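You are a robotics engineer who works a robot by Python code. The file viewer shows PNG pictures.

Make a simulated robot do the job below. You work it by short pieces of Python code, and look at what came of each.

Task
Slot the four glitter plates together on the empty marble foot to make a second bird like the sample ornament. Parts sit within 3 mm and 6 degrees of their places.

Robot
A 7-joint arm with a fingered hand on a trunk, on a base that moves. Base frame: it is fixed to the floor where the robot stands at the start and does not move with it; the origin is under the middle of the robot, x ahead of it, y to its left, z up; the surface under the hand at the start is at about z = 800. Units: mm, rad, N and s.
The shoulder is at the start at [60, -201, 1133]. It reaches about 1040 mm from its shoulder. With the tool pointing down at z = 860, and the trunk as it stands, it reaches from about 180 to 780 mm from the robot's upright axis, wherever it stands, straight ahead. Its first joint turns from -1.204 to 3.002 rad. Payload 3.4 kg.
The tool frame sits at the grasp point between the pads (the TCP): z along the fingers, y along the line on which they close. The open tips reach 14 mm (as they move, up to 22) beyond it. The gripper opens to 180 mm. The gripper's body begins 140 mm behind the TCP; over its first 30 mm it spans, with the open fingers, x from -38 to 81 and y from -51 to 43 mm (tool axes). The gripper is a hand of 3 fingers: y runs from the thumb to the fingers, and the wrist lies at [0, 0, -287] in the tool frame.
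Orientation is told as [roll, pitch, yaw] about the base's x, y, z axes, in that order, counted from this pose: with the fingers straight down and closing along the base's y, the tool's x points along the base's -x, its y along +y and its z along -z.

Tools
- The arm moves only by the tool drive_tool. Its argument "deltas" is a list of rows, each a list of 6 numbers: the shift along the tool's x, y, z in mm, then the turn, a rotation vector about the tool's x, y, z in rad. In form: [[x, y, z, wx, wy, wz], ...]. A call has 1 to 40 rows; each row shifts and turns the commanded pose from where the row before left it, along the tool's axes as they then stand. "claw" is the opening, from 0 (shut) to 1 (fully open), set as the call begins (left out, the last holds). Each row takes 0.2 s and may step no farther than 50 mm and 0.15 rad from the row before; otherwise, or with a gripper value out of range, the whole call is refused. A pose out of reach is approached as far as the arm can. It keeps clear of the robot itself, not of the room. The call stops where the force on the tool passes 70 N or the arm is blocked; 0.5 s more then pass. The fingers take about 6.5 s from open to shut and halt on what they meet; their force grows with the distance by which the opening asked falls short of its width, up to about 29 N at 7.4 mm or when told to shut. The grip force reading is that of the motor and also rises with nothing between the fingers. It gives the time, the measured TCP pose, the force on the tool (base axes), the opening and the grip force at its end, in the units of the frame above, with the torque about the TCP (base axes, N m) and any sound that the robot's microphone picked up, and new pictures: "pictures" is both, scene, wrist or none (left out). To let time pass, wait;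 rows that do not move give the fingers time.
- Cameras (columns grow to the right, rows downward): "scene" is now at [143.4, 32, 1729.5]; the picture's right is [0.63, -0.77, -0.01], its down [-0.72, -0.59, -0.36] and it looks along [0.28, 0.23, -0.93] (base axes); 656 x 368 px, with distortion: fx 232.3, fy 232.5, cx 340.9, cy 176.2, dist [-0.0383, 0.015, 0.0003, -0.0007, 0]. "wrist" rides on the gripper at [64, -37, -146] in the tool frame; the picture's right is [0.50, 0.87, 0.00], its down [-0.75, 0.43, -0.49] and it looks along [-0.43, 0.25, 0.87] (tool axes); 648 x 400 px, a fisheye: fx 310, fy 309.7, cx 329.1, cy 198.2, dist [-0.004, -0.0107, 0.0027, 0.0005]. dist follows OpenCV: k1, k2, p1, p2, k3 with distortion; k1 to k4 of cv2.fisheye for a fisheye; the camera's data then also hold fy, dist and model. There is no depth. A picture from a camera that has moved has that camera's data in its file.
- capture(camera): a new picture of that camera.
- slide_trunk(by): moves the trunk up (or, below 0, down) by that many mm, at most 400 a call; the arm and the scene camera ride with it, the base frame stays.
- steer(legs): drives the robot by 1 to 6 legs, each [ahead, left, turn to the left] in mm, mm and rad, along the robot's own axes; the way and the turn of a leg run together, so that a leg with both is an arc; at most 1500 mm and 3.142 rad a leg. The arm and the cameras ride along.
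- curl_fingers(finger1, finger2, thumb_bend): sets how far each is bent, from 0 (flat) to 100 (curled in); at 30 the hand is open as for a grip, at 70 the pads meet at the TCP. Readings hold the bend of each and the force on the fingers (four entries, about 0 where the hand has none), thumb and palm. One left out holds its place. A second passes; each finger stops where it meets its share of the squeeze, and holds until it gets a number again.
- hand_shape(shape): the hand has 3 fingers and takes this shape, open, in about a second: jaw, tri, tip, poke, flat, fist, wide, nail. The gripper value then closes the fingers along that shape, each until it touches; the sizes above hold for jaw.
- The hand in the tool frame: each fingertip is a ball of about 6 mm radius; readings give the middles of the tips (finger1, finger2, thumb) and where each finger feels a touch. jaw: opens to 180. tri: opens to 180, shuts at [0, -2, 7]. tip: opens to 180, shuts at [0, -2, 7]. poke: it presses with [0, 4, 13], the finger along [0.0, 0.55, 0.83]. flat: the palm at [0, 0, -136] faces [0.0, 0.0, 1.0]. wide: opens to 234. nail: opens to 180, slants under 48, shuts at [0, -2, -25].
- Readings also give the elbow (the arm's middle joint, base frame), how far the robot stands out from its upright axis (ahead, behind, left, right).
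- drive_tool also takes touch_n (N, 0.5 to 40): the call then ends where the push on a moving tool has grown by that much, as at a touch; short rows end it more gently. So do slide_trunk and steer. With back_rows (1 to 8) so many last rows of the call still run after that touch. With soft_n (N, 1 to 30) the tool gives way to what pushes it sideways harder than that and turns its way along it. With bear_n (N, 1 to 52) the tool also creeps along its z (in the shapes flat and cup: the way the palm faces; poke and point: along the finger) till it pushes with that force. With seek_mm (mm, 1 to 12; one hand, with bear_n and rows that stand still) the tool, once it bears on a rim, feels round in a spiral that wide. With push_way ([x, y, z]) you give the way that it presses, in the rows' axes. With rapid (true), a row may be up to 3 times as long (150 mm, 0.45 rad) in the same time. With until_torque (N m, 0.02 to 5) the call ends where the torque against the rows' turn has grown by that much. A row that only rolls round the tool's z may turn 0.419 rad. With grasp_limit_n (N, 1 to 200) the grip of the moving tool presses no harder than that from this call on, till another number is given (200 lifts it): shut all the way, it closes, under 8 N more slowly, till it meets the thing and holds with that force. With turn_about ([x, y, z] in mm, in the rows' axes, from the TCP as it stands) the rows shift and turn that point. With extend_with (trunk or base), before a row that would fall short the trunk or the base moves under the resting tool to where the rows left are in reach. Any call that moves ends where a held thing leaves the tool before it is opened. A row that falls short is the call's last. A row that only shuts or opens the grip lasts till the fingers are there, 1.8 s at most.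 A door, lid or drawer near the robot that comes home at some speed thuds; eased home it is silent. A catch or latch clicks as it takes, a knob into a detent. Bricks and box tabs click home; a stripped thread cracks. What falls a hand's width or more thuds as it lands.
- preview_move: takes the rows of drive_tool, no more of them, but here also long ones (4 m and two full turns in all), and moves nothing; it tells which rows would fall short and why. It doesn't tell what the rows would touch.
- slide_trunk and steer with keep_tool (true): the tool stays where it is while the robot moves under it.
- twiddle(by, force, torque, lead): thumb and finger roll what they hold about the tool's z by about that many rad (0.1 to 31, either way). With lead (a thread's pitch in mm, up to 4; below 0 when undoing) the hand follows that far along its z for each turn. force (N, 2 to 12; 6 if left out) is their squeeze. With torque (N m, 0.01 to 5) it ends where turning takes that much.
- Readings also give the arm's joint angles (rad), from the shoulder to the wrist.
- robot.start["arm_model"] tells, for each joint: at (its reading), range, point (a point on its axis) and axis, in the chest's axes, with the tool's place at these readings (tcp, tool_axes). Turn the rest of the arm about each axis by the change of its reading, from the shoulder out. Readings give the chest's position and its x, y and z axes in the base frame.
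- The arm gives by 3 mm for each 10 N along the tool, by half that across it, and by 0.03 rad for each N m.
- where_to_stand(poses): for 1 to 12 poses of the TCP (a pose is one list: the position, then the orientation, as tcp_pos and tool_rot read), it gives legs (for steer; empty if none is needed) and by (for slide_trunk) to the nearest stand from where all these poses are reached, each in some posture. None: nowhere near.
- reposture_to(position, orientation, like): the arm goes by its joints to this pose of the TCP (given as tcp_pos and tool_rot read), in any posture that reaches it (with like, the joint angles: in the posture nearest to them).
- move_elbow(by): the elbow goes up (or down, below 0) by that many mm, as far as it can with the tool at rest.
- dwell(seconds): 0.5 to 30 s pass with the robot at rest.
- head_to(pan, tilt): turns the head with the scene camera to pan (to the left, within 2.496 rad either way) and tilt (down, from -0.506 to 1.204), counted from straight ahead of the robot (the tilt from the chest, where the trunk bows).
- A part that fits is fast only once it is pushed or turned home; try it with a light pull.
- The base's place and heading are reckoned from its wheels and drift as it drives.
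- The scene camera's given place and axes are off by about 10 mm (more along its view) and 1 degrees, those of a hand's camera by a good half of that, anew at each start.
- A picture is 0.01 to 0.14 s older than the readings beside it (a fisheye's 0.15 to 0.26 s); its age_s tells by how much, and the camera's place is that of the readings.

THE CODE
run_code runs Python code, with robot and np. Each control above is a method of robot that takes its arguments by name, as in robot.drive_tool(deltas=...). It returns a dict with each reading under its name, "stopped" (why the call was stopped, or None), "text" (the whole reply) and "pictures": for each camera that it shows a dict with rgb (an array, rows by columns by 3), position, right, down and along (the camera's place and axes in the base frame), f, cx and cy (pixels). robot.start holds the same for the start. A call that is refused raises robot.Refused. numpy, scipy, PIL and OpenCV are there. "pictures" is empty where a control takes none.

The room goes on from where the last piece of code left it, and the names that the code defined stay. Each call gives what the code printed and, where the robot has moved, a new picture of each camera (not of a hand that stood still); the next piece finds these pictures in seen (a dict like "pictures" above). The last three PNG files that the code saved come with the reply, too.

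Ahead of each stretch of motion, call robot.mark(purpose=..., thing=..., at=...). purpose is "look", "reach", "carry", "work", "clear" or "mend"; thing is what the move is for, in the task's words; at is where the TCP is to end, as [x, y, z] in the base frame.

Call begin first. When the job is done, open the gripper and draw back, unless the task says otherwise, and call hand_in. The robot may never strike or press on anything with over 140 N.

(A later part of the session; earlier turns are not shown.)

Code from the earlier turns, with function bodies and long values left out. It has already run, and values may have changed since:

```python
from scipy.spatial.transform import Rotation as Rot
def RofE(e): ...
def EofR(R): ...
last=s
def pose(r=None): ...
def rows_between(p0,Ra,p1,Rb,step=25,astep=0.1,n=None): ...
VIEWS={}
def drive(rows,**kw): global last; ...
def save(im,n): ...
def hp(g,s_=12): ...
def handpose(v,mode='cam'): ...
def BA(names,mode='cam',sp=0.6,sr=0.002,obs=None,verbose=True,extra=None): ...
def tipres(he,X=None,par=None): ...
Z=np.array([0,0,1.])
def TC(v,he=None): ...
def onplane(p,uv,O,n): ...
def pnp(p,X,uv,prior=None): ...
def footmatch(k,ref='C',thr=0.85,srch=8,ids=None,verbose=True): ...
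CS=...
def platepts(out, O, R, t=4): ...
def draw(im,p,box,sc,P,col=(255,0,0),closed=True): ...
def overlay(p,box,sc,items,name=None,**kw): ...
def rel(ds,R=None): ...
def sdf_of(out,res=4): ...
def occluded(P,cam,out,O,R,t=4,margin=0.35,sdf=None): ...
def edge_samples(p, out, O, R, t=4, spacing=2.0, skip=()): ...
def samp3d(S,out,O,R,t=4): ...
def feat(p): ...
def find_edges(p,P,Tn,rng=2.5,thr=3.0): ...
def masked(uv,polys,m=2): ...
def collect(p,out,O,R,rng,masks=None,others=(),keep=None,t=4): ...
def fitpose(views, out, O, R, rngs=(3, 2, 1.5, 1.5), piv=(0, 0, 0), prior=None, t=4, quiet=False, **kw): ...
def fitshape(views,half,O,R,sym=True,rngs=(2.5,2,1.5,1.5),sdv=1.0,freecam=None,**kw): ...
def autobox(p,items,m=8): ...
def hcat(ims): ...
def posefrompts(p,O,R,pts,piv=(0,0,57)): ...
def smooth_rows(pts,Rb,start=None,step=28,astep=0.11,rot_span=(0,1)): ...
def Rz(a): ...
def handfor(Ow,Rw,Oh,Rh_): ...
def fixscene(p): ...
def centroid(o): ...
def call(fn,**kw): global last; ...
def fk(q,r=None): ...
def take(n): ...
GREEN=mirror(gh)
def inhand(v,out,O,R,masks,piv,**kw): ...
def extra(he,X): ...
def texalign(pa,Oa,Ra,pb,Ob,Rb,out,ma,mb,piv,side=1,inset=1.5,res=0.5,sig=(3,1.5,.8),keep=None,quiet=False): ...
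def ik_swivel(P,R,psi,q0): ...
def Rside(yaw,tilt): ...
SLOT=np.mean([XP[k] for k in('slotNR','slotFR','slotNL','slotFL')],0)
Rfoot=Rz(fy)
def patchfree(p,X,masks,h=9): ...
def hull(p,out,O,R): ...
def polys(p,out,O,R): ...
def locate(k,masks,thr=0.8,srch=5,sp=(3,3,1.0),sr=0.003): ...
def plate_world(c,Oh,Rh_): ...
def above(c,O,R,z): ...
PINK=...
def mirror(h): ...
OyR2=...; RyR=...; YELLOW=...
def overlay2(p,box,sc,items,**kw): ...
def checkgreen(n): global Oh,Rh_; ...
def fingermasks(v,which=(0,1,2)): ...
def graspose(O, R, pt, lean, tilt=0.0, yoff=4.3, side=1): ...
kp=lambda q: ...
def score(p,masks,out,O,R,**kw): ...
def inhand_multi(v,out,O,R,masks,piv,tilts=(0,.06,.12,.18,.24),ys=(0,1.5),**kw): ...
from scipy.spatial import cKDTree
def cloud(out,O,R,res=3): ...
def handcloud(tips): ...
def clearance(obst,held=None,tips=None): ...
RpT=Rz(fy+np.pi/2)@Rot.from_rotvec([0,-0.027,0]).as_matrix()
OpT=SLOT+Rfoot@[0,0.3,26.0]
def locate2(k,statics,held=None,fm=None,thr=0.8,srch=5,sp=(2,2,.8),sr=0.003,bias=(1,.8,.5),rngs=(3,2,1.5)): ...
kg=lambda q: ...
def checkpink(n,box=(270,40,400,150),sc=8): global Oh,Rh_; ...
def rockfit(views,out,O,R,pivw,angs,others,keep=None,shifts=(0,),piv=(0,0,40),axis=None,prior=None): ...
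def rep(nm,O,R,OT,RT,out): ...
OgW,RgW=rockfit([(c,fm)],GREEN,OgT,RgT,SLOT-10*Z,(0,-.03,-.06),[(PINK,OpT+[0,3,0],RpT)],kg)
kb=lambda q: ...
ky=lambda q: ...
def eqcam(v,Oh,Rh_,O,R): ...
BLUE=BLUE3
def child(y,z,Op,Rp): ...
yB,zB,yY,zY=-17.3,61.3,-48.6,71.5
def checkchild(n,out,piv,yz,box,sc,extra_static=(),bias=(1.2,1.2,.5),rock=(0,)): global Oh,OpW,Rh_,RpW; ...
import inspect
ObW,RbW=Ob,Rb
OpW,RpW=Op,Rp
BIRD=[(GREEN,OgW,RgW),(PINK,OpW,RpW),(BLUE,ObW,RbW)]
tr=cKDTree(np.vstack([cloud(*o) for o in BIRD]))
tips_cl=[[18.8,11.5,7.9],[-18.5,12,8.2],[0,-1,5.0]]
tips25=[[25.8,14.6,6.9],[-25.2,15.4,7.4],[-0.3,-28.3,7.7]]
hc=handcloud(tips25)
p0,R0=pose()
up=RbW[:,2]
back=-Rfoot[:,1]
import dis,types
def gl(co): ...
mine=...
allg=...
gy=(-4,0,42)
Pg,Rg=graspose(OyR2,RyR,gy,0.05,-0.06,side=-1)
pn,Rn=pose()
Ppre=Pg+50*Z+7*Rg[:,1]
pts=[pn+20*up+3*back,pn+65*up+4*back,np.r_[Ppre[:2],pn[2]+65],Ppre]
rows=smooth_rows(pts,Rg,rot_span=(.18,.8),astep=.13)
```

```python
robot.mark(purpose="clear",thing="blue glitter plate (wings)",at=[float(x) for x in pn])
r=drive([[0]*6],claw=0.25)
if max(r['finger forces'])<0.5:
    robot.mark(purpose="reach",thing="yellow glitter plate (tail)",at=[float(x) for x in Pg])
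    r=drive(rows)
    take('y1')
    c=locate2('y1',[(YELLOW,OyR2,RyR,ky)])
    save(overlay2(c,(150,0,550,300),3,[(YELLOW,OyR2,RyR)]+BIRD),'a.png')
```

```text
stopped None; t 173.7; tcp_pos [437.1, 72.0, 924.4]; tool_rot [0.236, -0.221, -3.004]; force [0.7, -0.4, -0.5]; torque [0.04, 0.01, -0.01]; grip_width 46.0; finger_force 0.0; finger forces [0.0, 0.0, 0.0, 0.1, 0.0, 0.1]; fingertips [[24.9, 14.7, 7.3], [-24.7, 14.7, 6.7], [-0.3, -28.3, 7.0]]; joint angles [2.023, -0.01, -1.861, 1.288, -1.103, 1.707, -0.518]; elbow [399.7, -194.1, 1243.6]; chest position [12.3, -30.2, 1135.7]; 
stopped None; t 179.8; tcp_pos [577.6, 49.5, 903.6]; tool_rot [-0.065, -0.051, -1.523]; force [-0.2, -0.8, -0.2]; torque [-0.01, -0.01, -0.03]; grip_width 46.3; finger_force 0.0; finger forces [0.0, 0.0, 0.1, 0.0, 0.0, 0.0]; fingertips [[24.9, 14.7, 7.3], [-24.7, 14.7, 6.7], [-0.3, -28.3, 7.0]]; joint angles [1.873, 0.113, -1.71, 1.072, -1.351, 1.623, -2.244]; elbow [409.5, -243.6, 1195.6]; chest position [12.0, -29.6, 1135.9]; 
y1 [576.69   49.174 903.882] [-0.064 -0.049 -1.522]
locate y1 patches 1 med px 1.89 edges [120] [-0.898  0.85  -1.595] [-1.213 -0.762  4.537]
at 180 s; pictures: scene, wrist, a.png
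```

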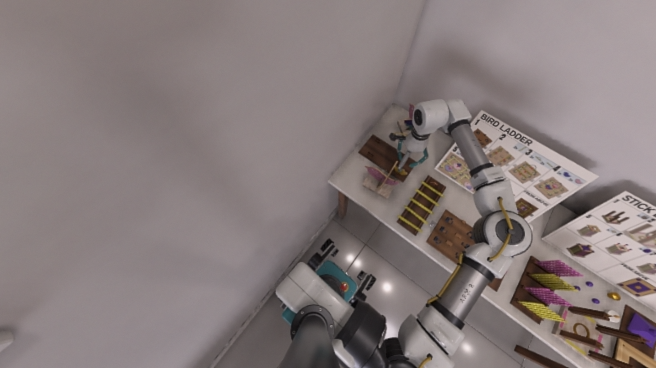

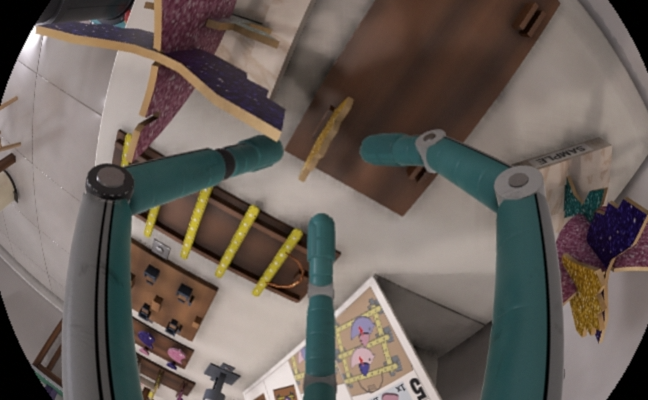

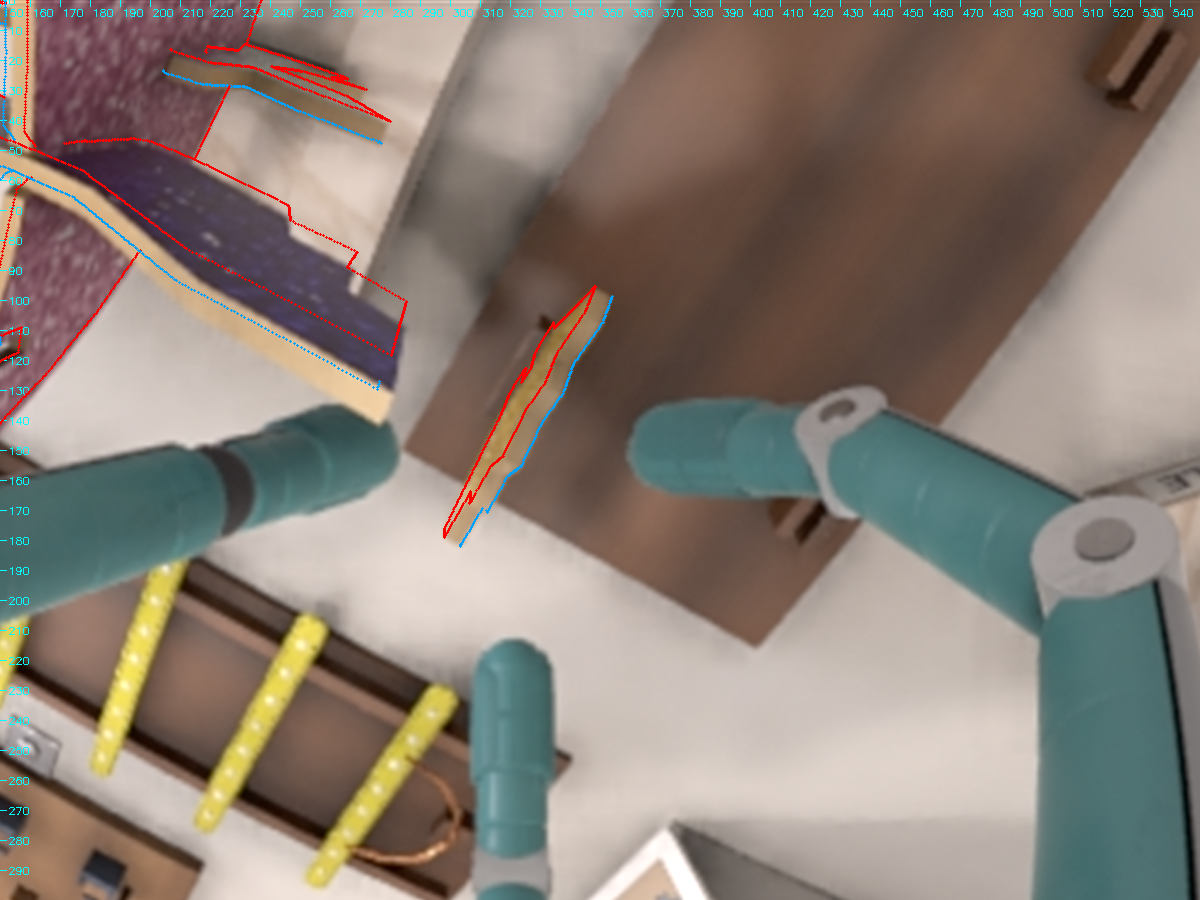

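```python
v=VIEWS['y1']; fm=fingermasks(v); c=CS['y1']
res=[]
for a_ in (0,.04,.08):
    for yw in (0,-.03,-.06):
        Q=Rot.from_rotvec(Rfoot[:,0]*a_).as_matrix(); piv_=ObW+15*Z
        O1=piv_+Q@(ObW-piv_)-a_*20*Rfoot[:,1]; R1=Rz(yw)@Q@RbW
        O1,R1=fitpose([(c,[])],BLUE,O1,R1,piv=(0,0,30),rngs=(5,3,2,1.5),quiet=True,prior=[2,3,1,.05,.03,.05],others=[(PINK,OpW,RpW)])
        res.append((score(c,[],BLUE,O1,R1,others=[(PINK,OpW,RpW)]),O1,R1))
res.sort(key=lambda a:-a[0]); print([round(a[0]) for a in res]); Ob2,Rb2=res[0][1:]
ObT,RbT=child(yB,zB,OpT,RpT); OyT,RyT=child(yY,zY,OpT,RpT)
rep('wings',Ob2,Rb2,ObT,RbT,BLUE)
save(overlay2(c,(20,0,380,200),3,[(YELLOW,OyR2,RyR),(BLUE,Ob2,Rb2)]+BIRD[:2]),'a.png')
BIRD=[(GREEN,OgW,RgW),(PINK,OpW,RpW),(BLUE,Ob2,Rb2)]
print(c['ph'],EofR(c['Rh']))
rows=smooth_rows([Pg+7*Rg[:,1]+5*Z,Pg],Rg,start=(c['ph'],c['Rh']),step=7); print(len(rows))
clearance(BIRD,tips=tips25); clearance([(YELLOW,OyR2,RyR)],tips=tips25)
print([( (Pg+Rg@np.array(t_)-OyR2)@RyR).round(1) for t_ in tips_cl])
```

```text
[317, 317, 317, 169, 167, 139, 131, 130, 69]
wings origin off [ 0.16  1.32 -0.63] centroid off [-0.15  1.49 -0.64] |1.62| rot deg [-0.31 -0.61 -3.19]
[576.792  50.824 902.787] [-0.064 -0.051 -1.518]
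11
hand [14, 14, 14, 14, 14, 14, 14, 14, 14, 14, 12, 11] wall 140
hand [25, 24, 21, 18, 14, 11, 9, 6, 5, 3, 1, 1] wall 140
[array([14.7, -7.1, 39.2]), array([-22.6,  -7.6,  40.8]), array([-3.9,  5.2, 43.8])]
at 180 s; pictures: a.png
```

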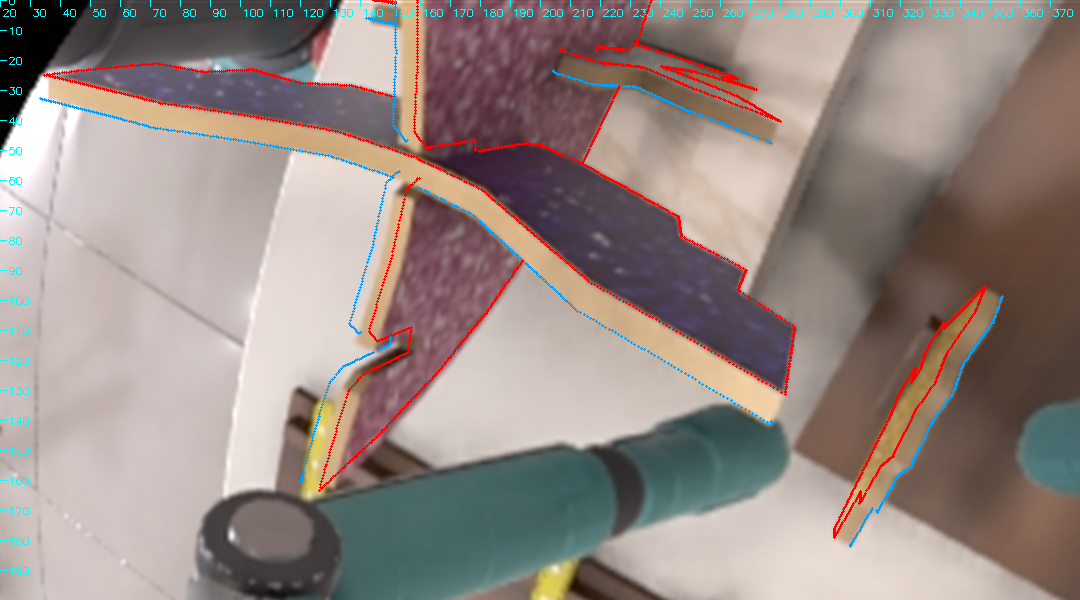

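```python
ObW,RbW=Ob2,Rb2
r=drive(rows,touch_n=3.0)
take('y2'); c=locate2('y2',[(YELLOW,OyR2,RyR,ky)])
print('hand vs target (tool axes)',(c['ph']-Pg)@Rg)
print([((c['ph']+c['Rh']@np.array(t_)-OyR2)@RyR).round(1) for t_ in tips_cl])
save(overlay2(c,(200,0,500,280),3,[(YELLOW,OyR2,RyR)]+BIRD),'a.png')
```

```text
stopped None; t 182.9; tcp_pos [569.3, 46.5, 856.7]; tool_rot [-0.065, -0.051, -1.523]; force [-0.1, -0.4, -0.2]; torque [-0.02, -0.01, -0.01]; grip_width 46.3; finger_force 0.0; finger forces [0.0, 0.0, 0.1, 0.0, 0.0, 0.1]; fingertips [[24.9, 14.7, 7.3], [-24.7, 14.7, 6.7], [-0.3, -28.3, 7.0]]; joint angles [1.813, 0.133, -1.735, 1.124, -1.393, 1.56, -2.215]; elbow [411.2, -246.2, 1168.7]; chest position [12.0, -29.7, 1135.9]; 
y2 [569.356  46.185 856.991] [-0.064 -0.049 -1.523]
locate y2 patches 1 med px 0.55 edges [111] [-0.488 -0.878 -3.498] [-0.889 -1.805 -1.385]
hand vs target (tool axes) [-2.328  1.073  0.588]
[array([12.2, -8.2, 38.6]), array([-25. ,  -8.5,  40.3]), array([-6.3,  4.2, 43.3])]
at 183 s; pictures: scene, wrist, a.png
```

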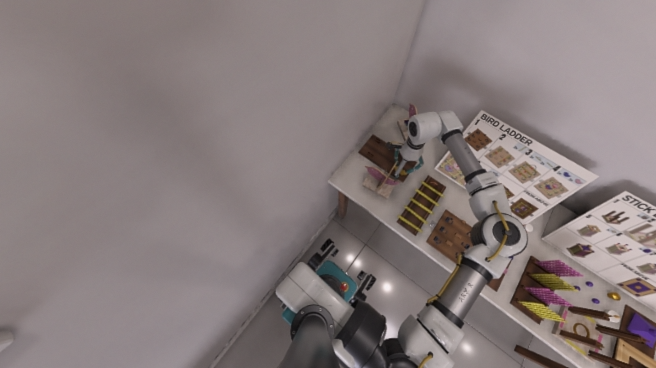

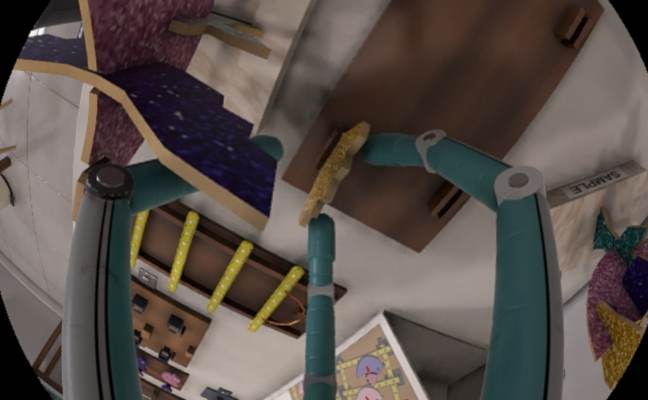

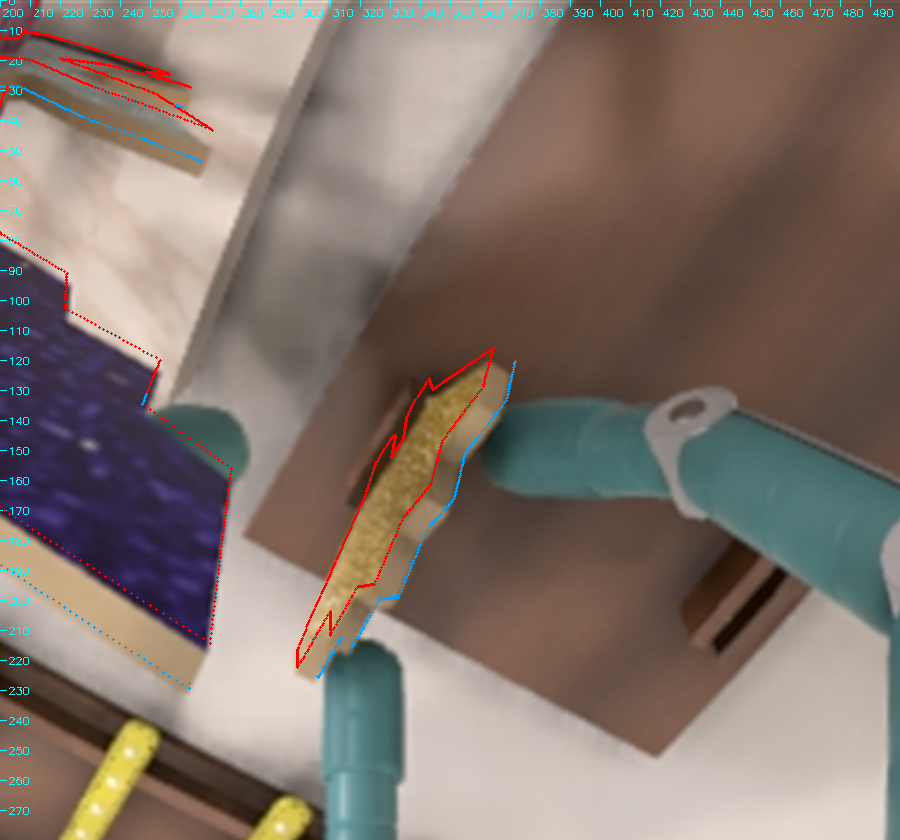

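```python
v=VIEWS['y2']; fm=fingermasks(v)
ph,Rh=handpose(v,'avg')
res=[]
for du in (0,1.5,3,4.5):
    for dz in (-1.5,0.5):
        p_h=ph+[0.3,du,dz]; O1,R1=(OyR2-p_h)@Rh,Rh.T@RyR
        O1,R1=fitpose([(TC(v),[])],YELLOW,O1,R1,piv=gy,rngs=(3,2,1.5),quiet=True,prior=[2,1,1.5,.01,.01,.01],keep=ky)
        res.append((score(TC(v),[],YELLOW,O1,R1,keep=ky),O1,R1))
res.sort(key=lambda a:-a[0]); print([round(a[0]) for a in res]); Oh,Rh_=res[0][1:]
print([((np.array(t_)-Oh)@Rh_).round(1) for t_ in tips_cl])
save(overlay2(TC(v),(270,100,400,250),6,[(YELLOW,Oh,Rh_)]),'a.png')
```

```text
[119, 119, 119, 119, 119, 119, 119, 118]
[array([14.7, -7.6, 39.5]), array([-22.6,  -8. ,  41.7]), array([-3.8,  4.7, 44.4])]
at 183 s; pictures: a.png
```

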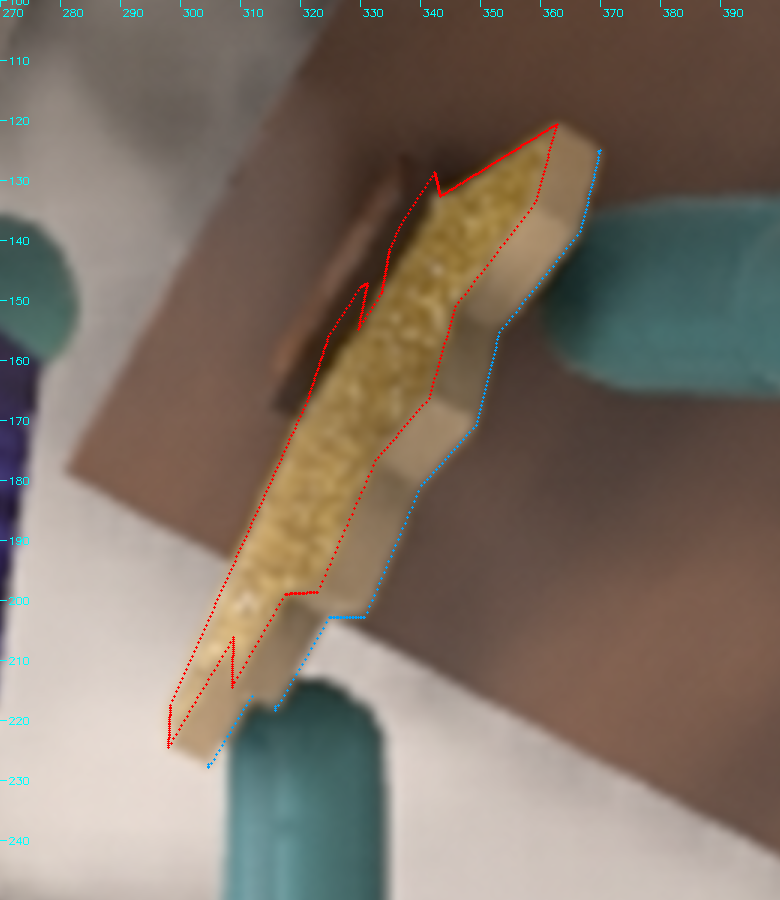

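```python
call('curl_fingers',finger1=63.5,finger2=63.5,thumb_bend=70)
r=call('curl_fingers',thumb_bend=76)
ff=r['finger forces']
if min(ff[0],ff[1])>1.5 and ff[4]>5:
    OT,RT=child(yY,zY,OpW,RpW)
    robot.mark(purpose="carry",thing="yellow glitter plate (tail)",at=[float(x) for x in handfor(OT,RT@Rz(np.pi),Oh,Rh_)[0]])
    pn,Rn=pose()
    r=drive(smooth_rows([pn+25*Z+1*Rn[:,1],pn+45*Z+4*Rn[:,1]],Rn,step=9))
    v=take('y3')
    # the tail is symmetric: turn its frame so that +n points to the fingers, as for the other plates
    Rh_=Rh_@Rz(np.pi); gy=(4,0,42)
    Oh,Rh_=inhand_multi(v,YELLOW,Oh,Rh_,fingermasks(v,(2,)),gy)
    print([((np.array(t_)-Oh)@Rh_).round(1) for t_ in last['fingertips']])
    save(overlay2(TC(v),(270,90,400,250),6,[(YELLOW,Oh,Rh_)]),'a.png')
```

```text
stopped None; t 184.2; tcp_pos [569.4, 46.6, 856.7]; tool_rot [-0.065, -0.051, -1.523]; force [1.4, -0.5, 0.2]; torque [0.0, -0.02, -0.02]; grip_width 16.8; finger_force 0.1; finger forces [0.1, 0.0, 0.0, 0.0, 0.0, 0.0]; fingertips [[18.8, 11.2, 7.2], [-19.1, 10.9, 6.9], [0.3, -13.5, 8.2]]; joint angles [1.813, 0.133, -1.735, 1.122, -1.393, 1.56, -2.215]; elbow [411.2, -246.2, 1168.7]; chest position [12.0, -29.7, 1135.9]; 
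stopped None; t 185.6; tcp_pos [569.6, 46.6, 856.4]; tool_rot [-0.065, -0.051, -1.523]; force [0.3, -0.2, 0.6]; torque [0.01, 0.01, 0.0]; grip_width 8.2; finger_force 6.6; finger forces [3.5, 3.4, 0.0, 0.0, 6.7, 0.1]; fingertips [[18.4, 12.2, 7.1], [-19.0, 11.8, 6.2], [0.2, -1.1, 4.2]]; joint angles [1.813, 0.133, -1.735, 1.122, -1.393, 1.559, -2.215]; elbow [411.2, -246.2, 1168.7]; chest position [12.1, -29.7, 1135.9]; 
stopped None; t 187.5; tcp_pos [573.0, 46.3, 900.5]; tool_rot [-0.065, -0.051, -1.523]; force [-0.5, -0.9, 0.3]; torque [0.01, -0.01, -0.02]; grip_width 7.9; finger_force 7.2; finger forces [3.6, 3.5, 0.0, 0.0, 7.1, 0.0]; fingertips [[18.4, 12.2, 7.1], [-19.0, 11.8, 6.2], [-0.5, -0.8, 2.9]]; joint angles [1.866, 0.129, -1.703, 1.1, -1.361, 1.621, -2.232]; elbow [407.6, -251.0, 1190.1]; chest position [12.0, -29.7, 1135.9]; 
y3 [571.857  45.784 900.844] [-0.064 -0.05  -1.523]
scores [78, 67, 64, 60, 60, 58, 58, 56, 50, 45]
n [171] rms px 0.61 dx [-0.036 -0.025  0.151  0.002 -0.     0.001] sd [0.165 0.142 0.332 0.003 0.004 0.002]
piv [-1.466  4.542  8.793] origin [ 4.611 -2.858 49.882] drot [ 0.002 -0.     0.001]
[array([-15.8,   7.7,  44. ]), array([21.5,  6.3, 46.7]), array([ 2.6, -6.3, 46.8])]
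at 188 s; pictures: scene, wrist, a.png
```

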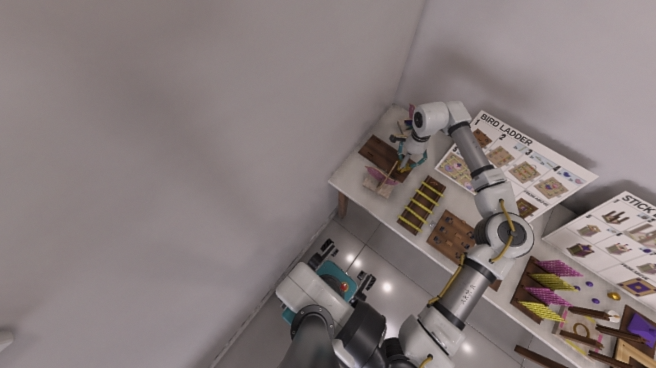

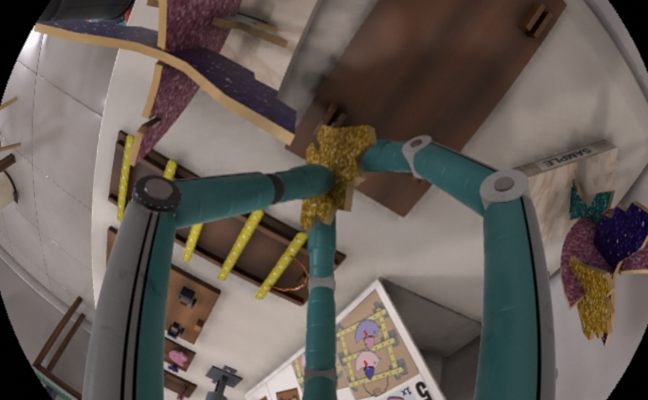

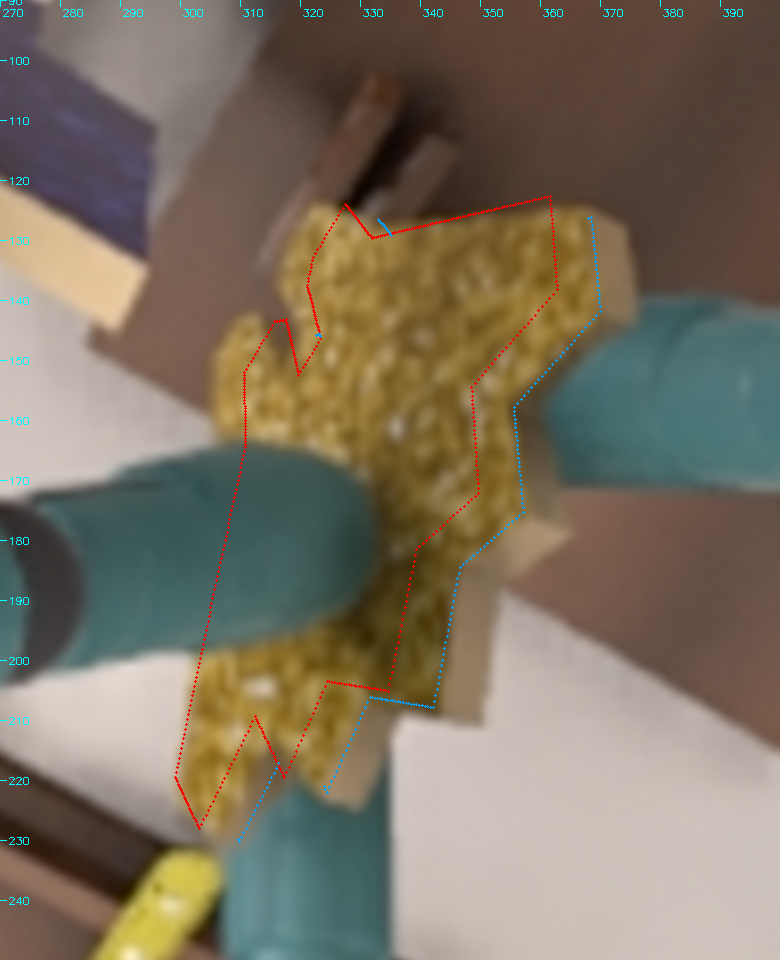

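```python
Oh,Rh_=inhand_multi(v,YELLOW,Oh,Rh_,fingermasks(v,(2,)),gy,tilts=(.08,.12,.16,.2,.24,.28),ys=(0,1,2))
print('tilt',np.arcsin(Rh_[1,2]),[((np.array(t_)-Oh)@Rh_).round(1) for t_ in last['fingertips']],last['touch'])
save(overlay2(TC(v),(270,90,400,250),6,[(YELLOW,Oh,Rh_)]),'a.png')
v2=take('y3b'); O2_,R2_=inhand(v2,YELLOW,Oh,Rh_,fingermasks(v2,(2,)),gy,rngs=(2,1.5))
```

```text
scores [127, 126, 126, 126, 126, 126, 126, 119, 111, 111, 95, 94, 86, 86, 78, 64, 63, 50]
n [187] rms px 0.45 dx [ 0.05   0.012 -0.002  0.    -0.004 -0.001] sd [0.099 0.123 0.212 0.002 0.003 0.002]
piv [-0.522  5.241  6.095] origin [ 5.168 -6.763 46.139] drot [ 0.    -0.004 -0.001]
tilt 0.2916573197481164 [array([-15. ,   6.8,  42.3]), array([22.3,  6.4, 44.5]), array([ 4. , -6.7, 43.3])] [[20.0, 7.7, 5.3], [-18.8, 8.3, 5.7], [0.2, 3.9, 3.8]]
y3b [571.857  45.784 900.844] [-0.064 -0.05  -1.523]
n [185] rms px 0.47 dx [ 0.038  0.029 -0.05  -0.    -0.     0.001] sd [0.099 0.124 0.214 0.002 0.003 0.002]
piv [-0.558  5.254  6.152] origin [ 5.131 -6.77  46.191] drot [-0.    -0.     0.001]
at 188 s; pictures: a.png
```

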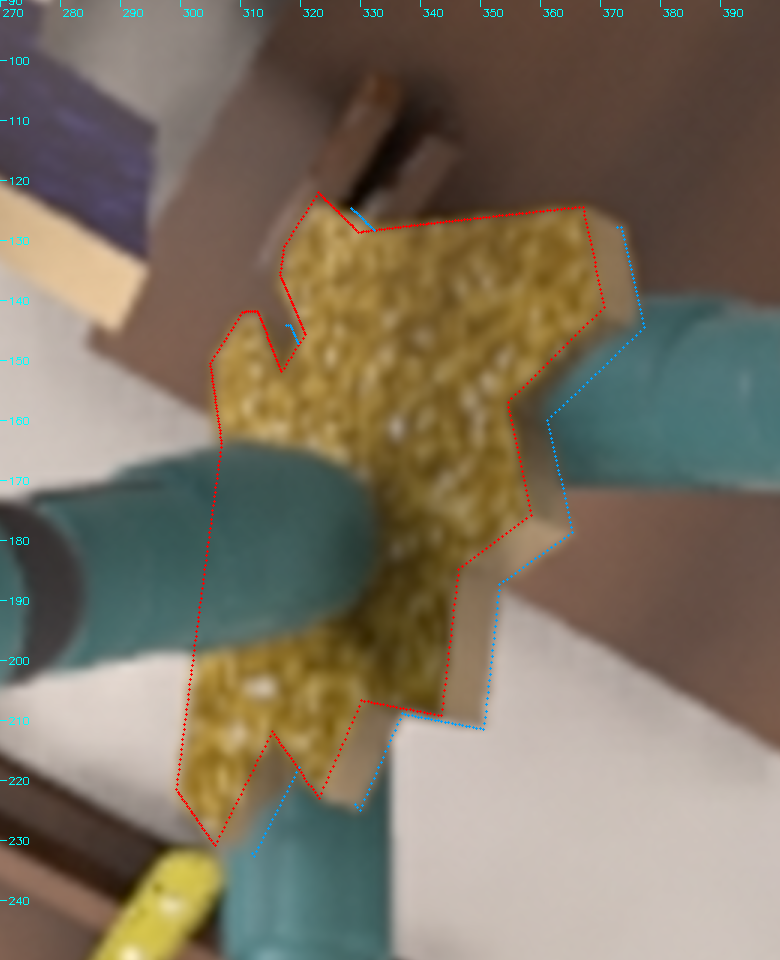

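```python
print(RyT.round(2)); OT,RT=child(yY,zY,OpW,RpW)
Pt,Rt=handfor(OT+44*RT[:,2],RT,Oh,Rh_); Pe,_=handfor(OT,RT,Oh,Rh_); print(Pt,EofR(Rt),Pe)
pn,Rn=pose()
pts=[[pn[0]+2,pn[1]-8,Pt[2]+5],[Pt[0]+12,Pt[1]-4,Pt[2]+28],Pt-[1.0,1.0,.5]]
rows=smooth_rows(pts,Rt,step=16,astep=.085,rot_span=(.1,.92)); print(len(rows))
clearance(BIRD,held=(YELLOW,Oh,Rh_))
print(robot.preview_move(deltas=rows+rel([-44*RT[:,2]],Rt))['text'])
tr=cKDTree(np.vstack([cloud(*o) for o in BIRD]))
print('home clearance',[tr.query(Pe+handcloud(t_)@Rt.T)[0].min()-10 for t_ in (last['fingertips'],tips25)])
```

```text
[[-0.99  0.17 -0.  ]
 [-0.17 -0.99 -0.  ]
 [ 0.    0.    1.  ]]
[480.197  47.875 984.917] [ 0.313 -0.025 -2.968] [481.028  47.067 940.932]
32
hand [19, 19, 19, 20, 20, 21, 22, 22, 22, 23, 24, 27, 30, 34, 38, 42, 46, 50, 53, 55, 57, 59, 62, 62, 61, 60, 58, 54, 51, 48, 46, 44, 44] wall 121
held [37, 37, 36, 36, 34, 33, 31, 31, 30, 31, 31, 31, 31, 30, 30, 29, 28, 28, 29, 30, 32, 34, 31, 28, 26, 23, 21, 19, 16, 14, 12, 11, 10] wall 200
every row is in reach
fingertips at the last pose, as now bent (base frame): [[501.0, 36.0, 937.0], [463.0, 29.0, 938.0], [480.0, 45.0, 938.0]]
home clearance [np.float64(7.453547672431217), np.float64(-3.121785075320065)]
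at 188 s; pictures: scene, wrist
```

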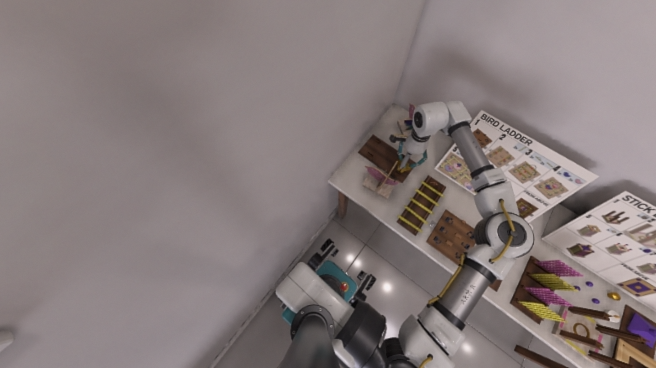

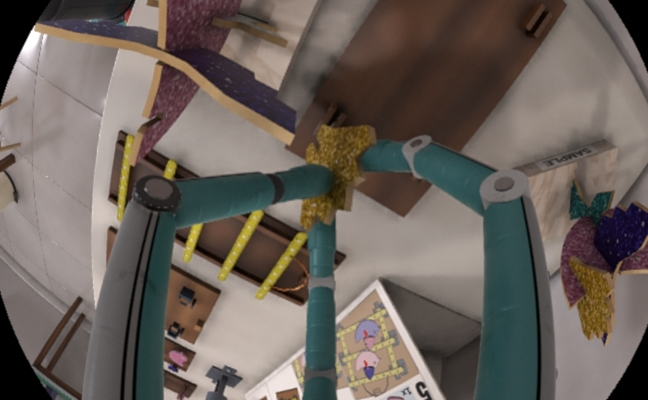

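```python
robot.mark(purpose="carry",thing="yellow glitter plate (tail)",at=[float(x) for x in Pe])
r=drive(rows)
c,OT,RT,Op,Rp=checkchild('y4',YELLOW,gy,(yY,zY),(230,20,420,240),5,extra_static=[(BLUE,ObW,RbW)],rock=(-.03,0,.03,.06))
```

```text
stopped None; t 194.1; tcp_pos [478.6, 46.6, 985.5]; tool_rot [0.306, -0.026, -2.959]; force [-0.3, -0.4, -0.6]; torque [0.0, -0.02, 0.0]; grip_width 7.9; finger_force 6.9; finger forces [3.5, 3.6, 0.0, 0.0, 7.1, 0.0]; fingertips [[18.4, 12.2, 7.1], [-19.0, 11.8, 6.2], [-0.5, -0.8, 2.9]]; joint angles [2.14, 0.037, -1.806, 1.339, -1.234, 1.752, -0.536]; elbow [380.5, -210.5, 1289.3]; chest position [11.6, -29.1, 1135.8]; 
y4 [478.124  45.729 985.227] [ 0.306 -0.024 -2.958]
n [182] rms px 0.41 dx [ 0.126  0.106 -0.161  0.008 -0.013  0.   ] sd [0.107 0.136 0.233 0.002 0.002 0.002]
piv [-0.642  5.294  6.284] origin [ 4.492 -6.403 46.494] drot [ 0.008 -0.013  0.   ]
scores [199, 199, 199, 199]
n [248] rms px 0.26 dx [-0.034 -0.011  0.041  0.    -0.001 -0.   ] sd [0.088 0.086 0.31  0.001 0.005 0.001]
body origin off [-0.71  0.62 -0.56] centroid off [-0.55  0.52 -0.55] |0.93| rot deg [ 0.13  0.17 -0.12]
part rel. its place on the body (across, along, up) [-1.373  2.646 47.13 ] rot [-0.024 -0.006  0.017]
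at 194 s; pictures: scene, wrist, a.png
```

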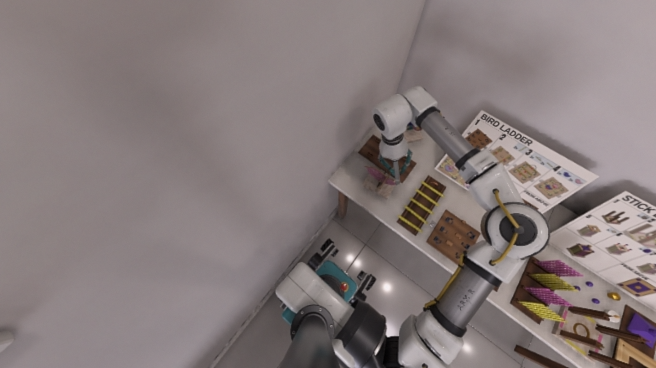

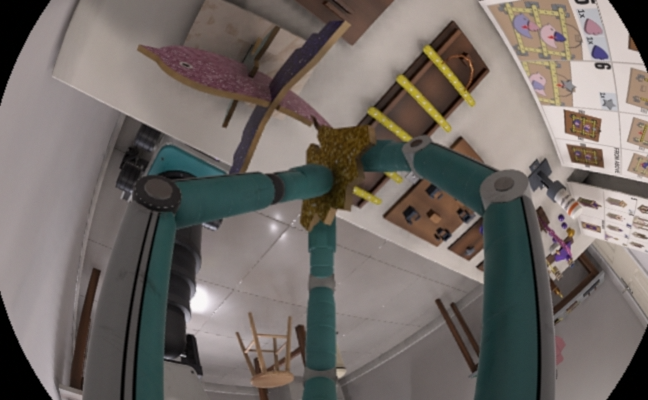

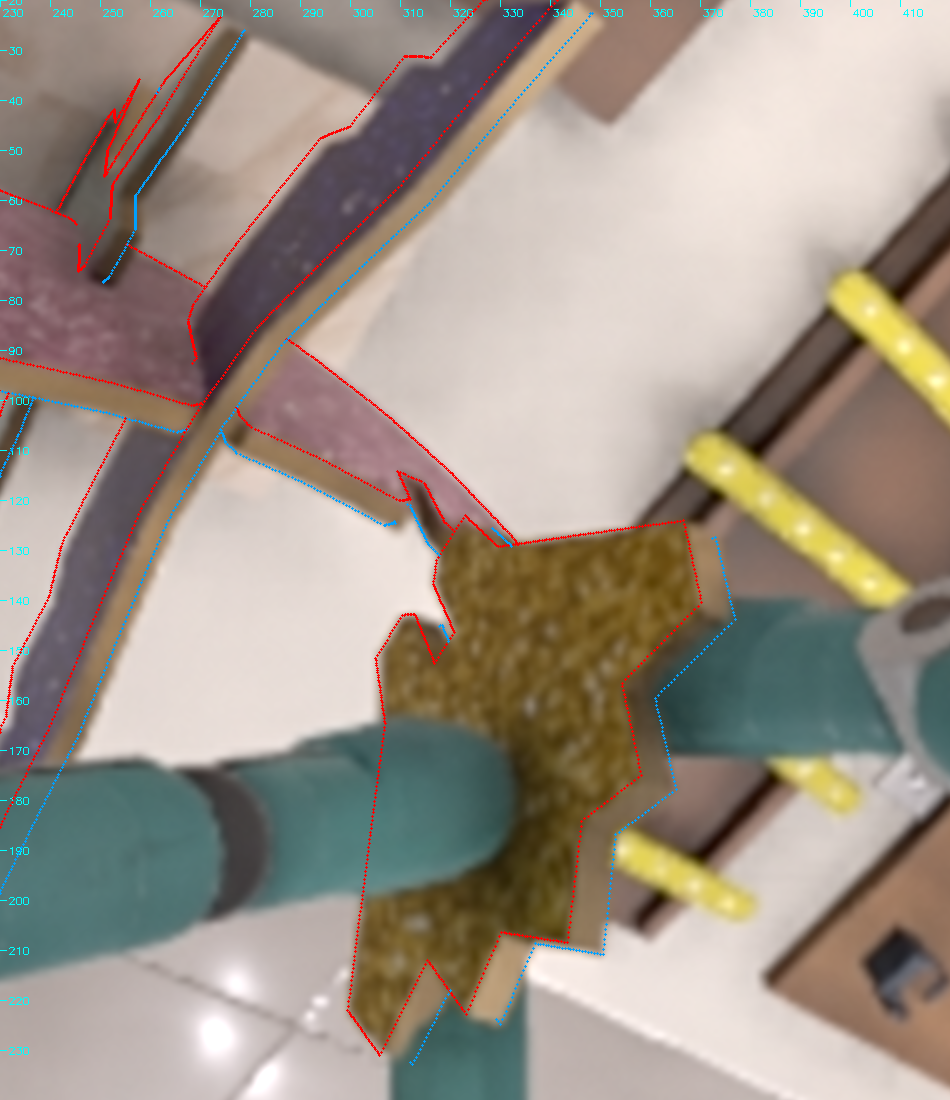

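```python
Fr=RT@Rz(np.pi)
print([((Op+Rp@[q[0],0,q[1]]-OT)@Fr).round(1) for q in PINK[15:23]])
OpW,RpW=Op,Rp
fm=fingermasks(VIEWS['y4'])
ObW,RbW=rockfit([(c,fm)],BLUE,ObW,RbW,SLOT+10*Z,(0,.01,.02,.03),[(PINK,Op,Rp)],piv=(0,0,30),prior=[2,3,1,.05,.03,.05]); rep('wings',ObW,RbW,ObT,RbT,BLUE)
Pt,Rt=handfor(OT+37*RT[:,2],RT,Oh,Rh_)
rows=rows_between(c['ph'],c['Rh'],Pt,Rt,n=4)+rel([-2*RT[:,2]]*7,Rt)
r=drive(rows,touch_n=1.8)
c,OT,RT,Op,Rp=checkchild('y5',YELLOW,gy,(yY,zY),(230,20,420,240),5,extra_static=[(BLUE,ObW,RbW)],rock=(-.03,0,.03,.06))
```

```text
[array([-0. ,  5.1, 28.2]), array([-0. ,  2.6, 25.3]), array([-0. ,  2.2, 15.3]), array([-0. , -2.5, 14.9]), array([-0. , -2.2, 28.2]), array([-0. , -4. , 31.6]), array([ -0. , -19.2,  36.8]), array([ -0. , -16.2,  20.5])]
scores [234, 234, 234, 234]
n [249] rms px 0.13 dx [-0.008 -0.053  0.193  0.     0.001  0.   ] sd [0.105 0.135 0.494 0.002 0.005 0.002]
wings origin off [-0.27  0.49  0.4 ] centroid off [-0.38  0.56  0.4 ] |0.79| rot deg [-0.13 -0.23 -3.47]
stopped None; t 196.7; tcp_pos [480.2, 43.0, 961.0]; tool_rot [0.29, -0.022, -2.976]; force [-1.2, -0.5, -0.3]; torque [0.02, 0.05, 0.03]; grip_width 7.9; finger_force 7.2; finger forces [3.5, 3.6, 0.0, 0.0, 7.1, 0.0]; fingertips [[18.4, 12.2, 7.1], [-19.0, 11.8, 6.2], [-0.5, -0.8, 2.9]]; joint angles [2.105, 0.054, -1.82, 1.361, -1.255, 1.714, -0.511]; elbow [386.4, -220.4, 1278.1]; chest position [11.7, -29.2, 1135.8]; 
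y5 [480.747  42.413 961.331] [ 0.29  -0.022 -2.976]
n [182] rms px 0.39 dx [ 0.137  0.137 -0.14  -0.004  0.    -0.002] sd [0.097 0.123 0.217 0.002 0.002 0.002]
piv [-0.775  5.385  6.46 ] origin [ 4.363 -6.469 46.623] drot [-0.004  0.    -0.002]
scores [216, 216, 215, 215]
n [270] rms px 0.3 dx [ 0.003  0.011 -0.038 -0.     0.     0.   ] sd [0.071 0.096 0.283 0.001 0.004 0.001]
body origin off [-0.41  0.62 -0.89] centroid off [-0.24  0.6  -0.89] |1.09| rot deg [ 0.03  0.18 -0.15]
part rel. its place on the body (across, along, up) [ 0.279 -0.527 23.232] rot [-0.002 -0.008 -0.003]
at 197 s; pictures: scene, wrist, a.png
```

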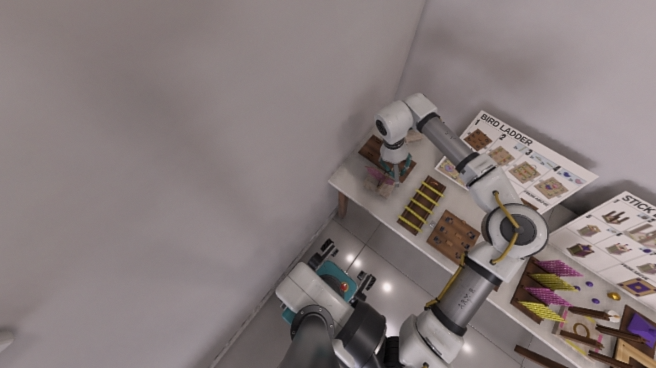

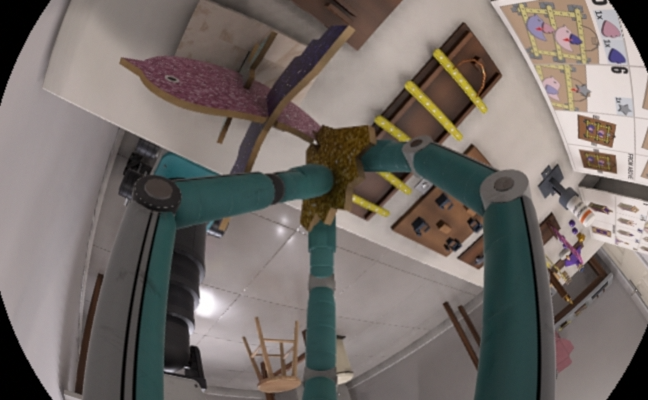

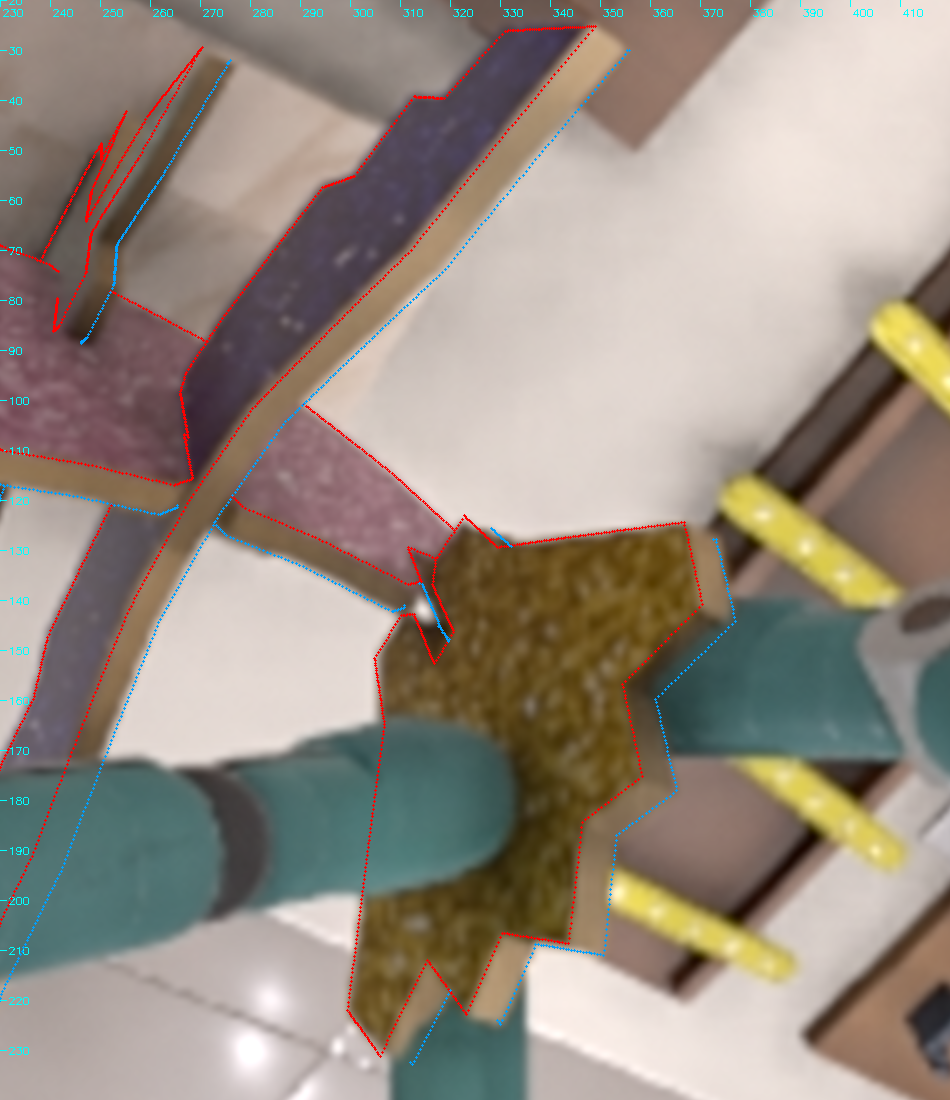

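```python
Fr=RT@Rz(np.pi); OpW,RpW=Op,Rp
rows=rel([-2*RT[:,2]+0.15*Fr[:,1]-0.1*Fr[:,0]]*2+[-2*RT[:,2]]*8+[-1*RT[:,2]]*5)
r=drive(rows,touch_n=2.0)
c,OT,RT,Op,Rp=checkchild('y6',YELLOW,gy,(yY,zY),(230,20,420,240),5,extra_static=[(BLUE,ObW,RbW)],rock=(-.03,0,.02,.04,.06))
```

```text
stopped stopped in row 15: the force on the tool changed by as much as was asked; the commanded pose now lies on the row's line, as far along as the tool got; t 200.5; tcp_pos [481.3, 42.4, 937.4]; tool_rot [0.289, -0.025, -2.975]; force [0.1, 0.3, 1.8]; torque [-0.03, -0.03, -0.01]; grip_width 7.9; finger_force 7.2; finger forces [3.8, 3.7, 0.1, 0.1, 7.0, 0.0]; fingertips [[18.4, 12.2, 7.1], [-19.7, 11.6, 6.2], [-0.3, 0.9, 2.7]]; joint angles [2.072, 0.054, -1.836, 1.379, -1.279, 1.682, -0.494]; elbow [389.0, -218.3, 1263.8]; chest position [11.9, -30.9, 1135.2]; 
y6 [481.145  42.064 937.27 ] [ 0.288 -0.024 -2.975]
n [165] rms px 0.35 dx [ 0.023  0.383  0.405 -0.001  0.016  0.   ] sd [0.098 0.126 0.221 0.003 0.003 0.002]
piv [-0.813  5.867  6.181] origin [ 5.015 -5.981 46.251] drot [-0.001  0.016  0.   ]
scores [229, 229, 229, 229, 229]
n [294] rms px 0.25 dx [-0.007 -0.044  0.104  0.     0.     0.   ] sd [0.057 0.121 0.283 0.001 0.003 0.001]
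body origin off [0.55 1.52 0.47] centroid off [0.58 0.02 0.65] |0.87| rot deg [1.79 0.07 0.31]
part rel. its place on the body (across, along, up) [-0.004 -0.751 -0.181] rot [-0.031 -0.021 -0.01 ]
at 201 s; pictures: scene, wrist, a.png
```

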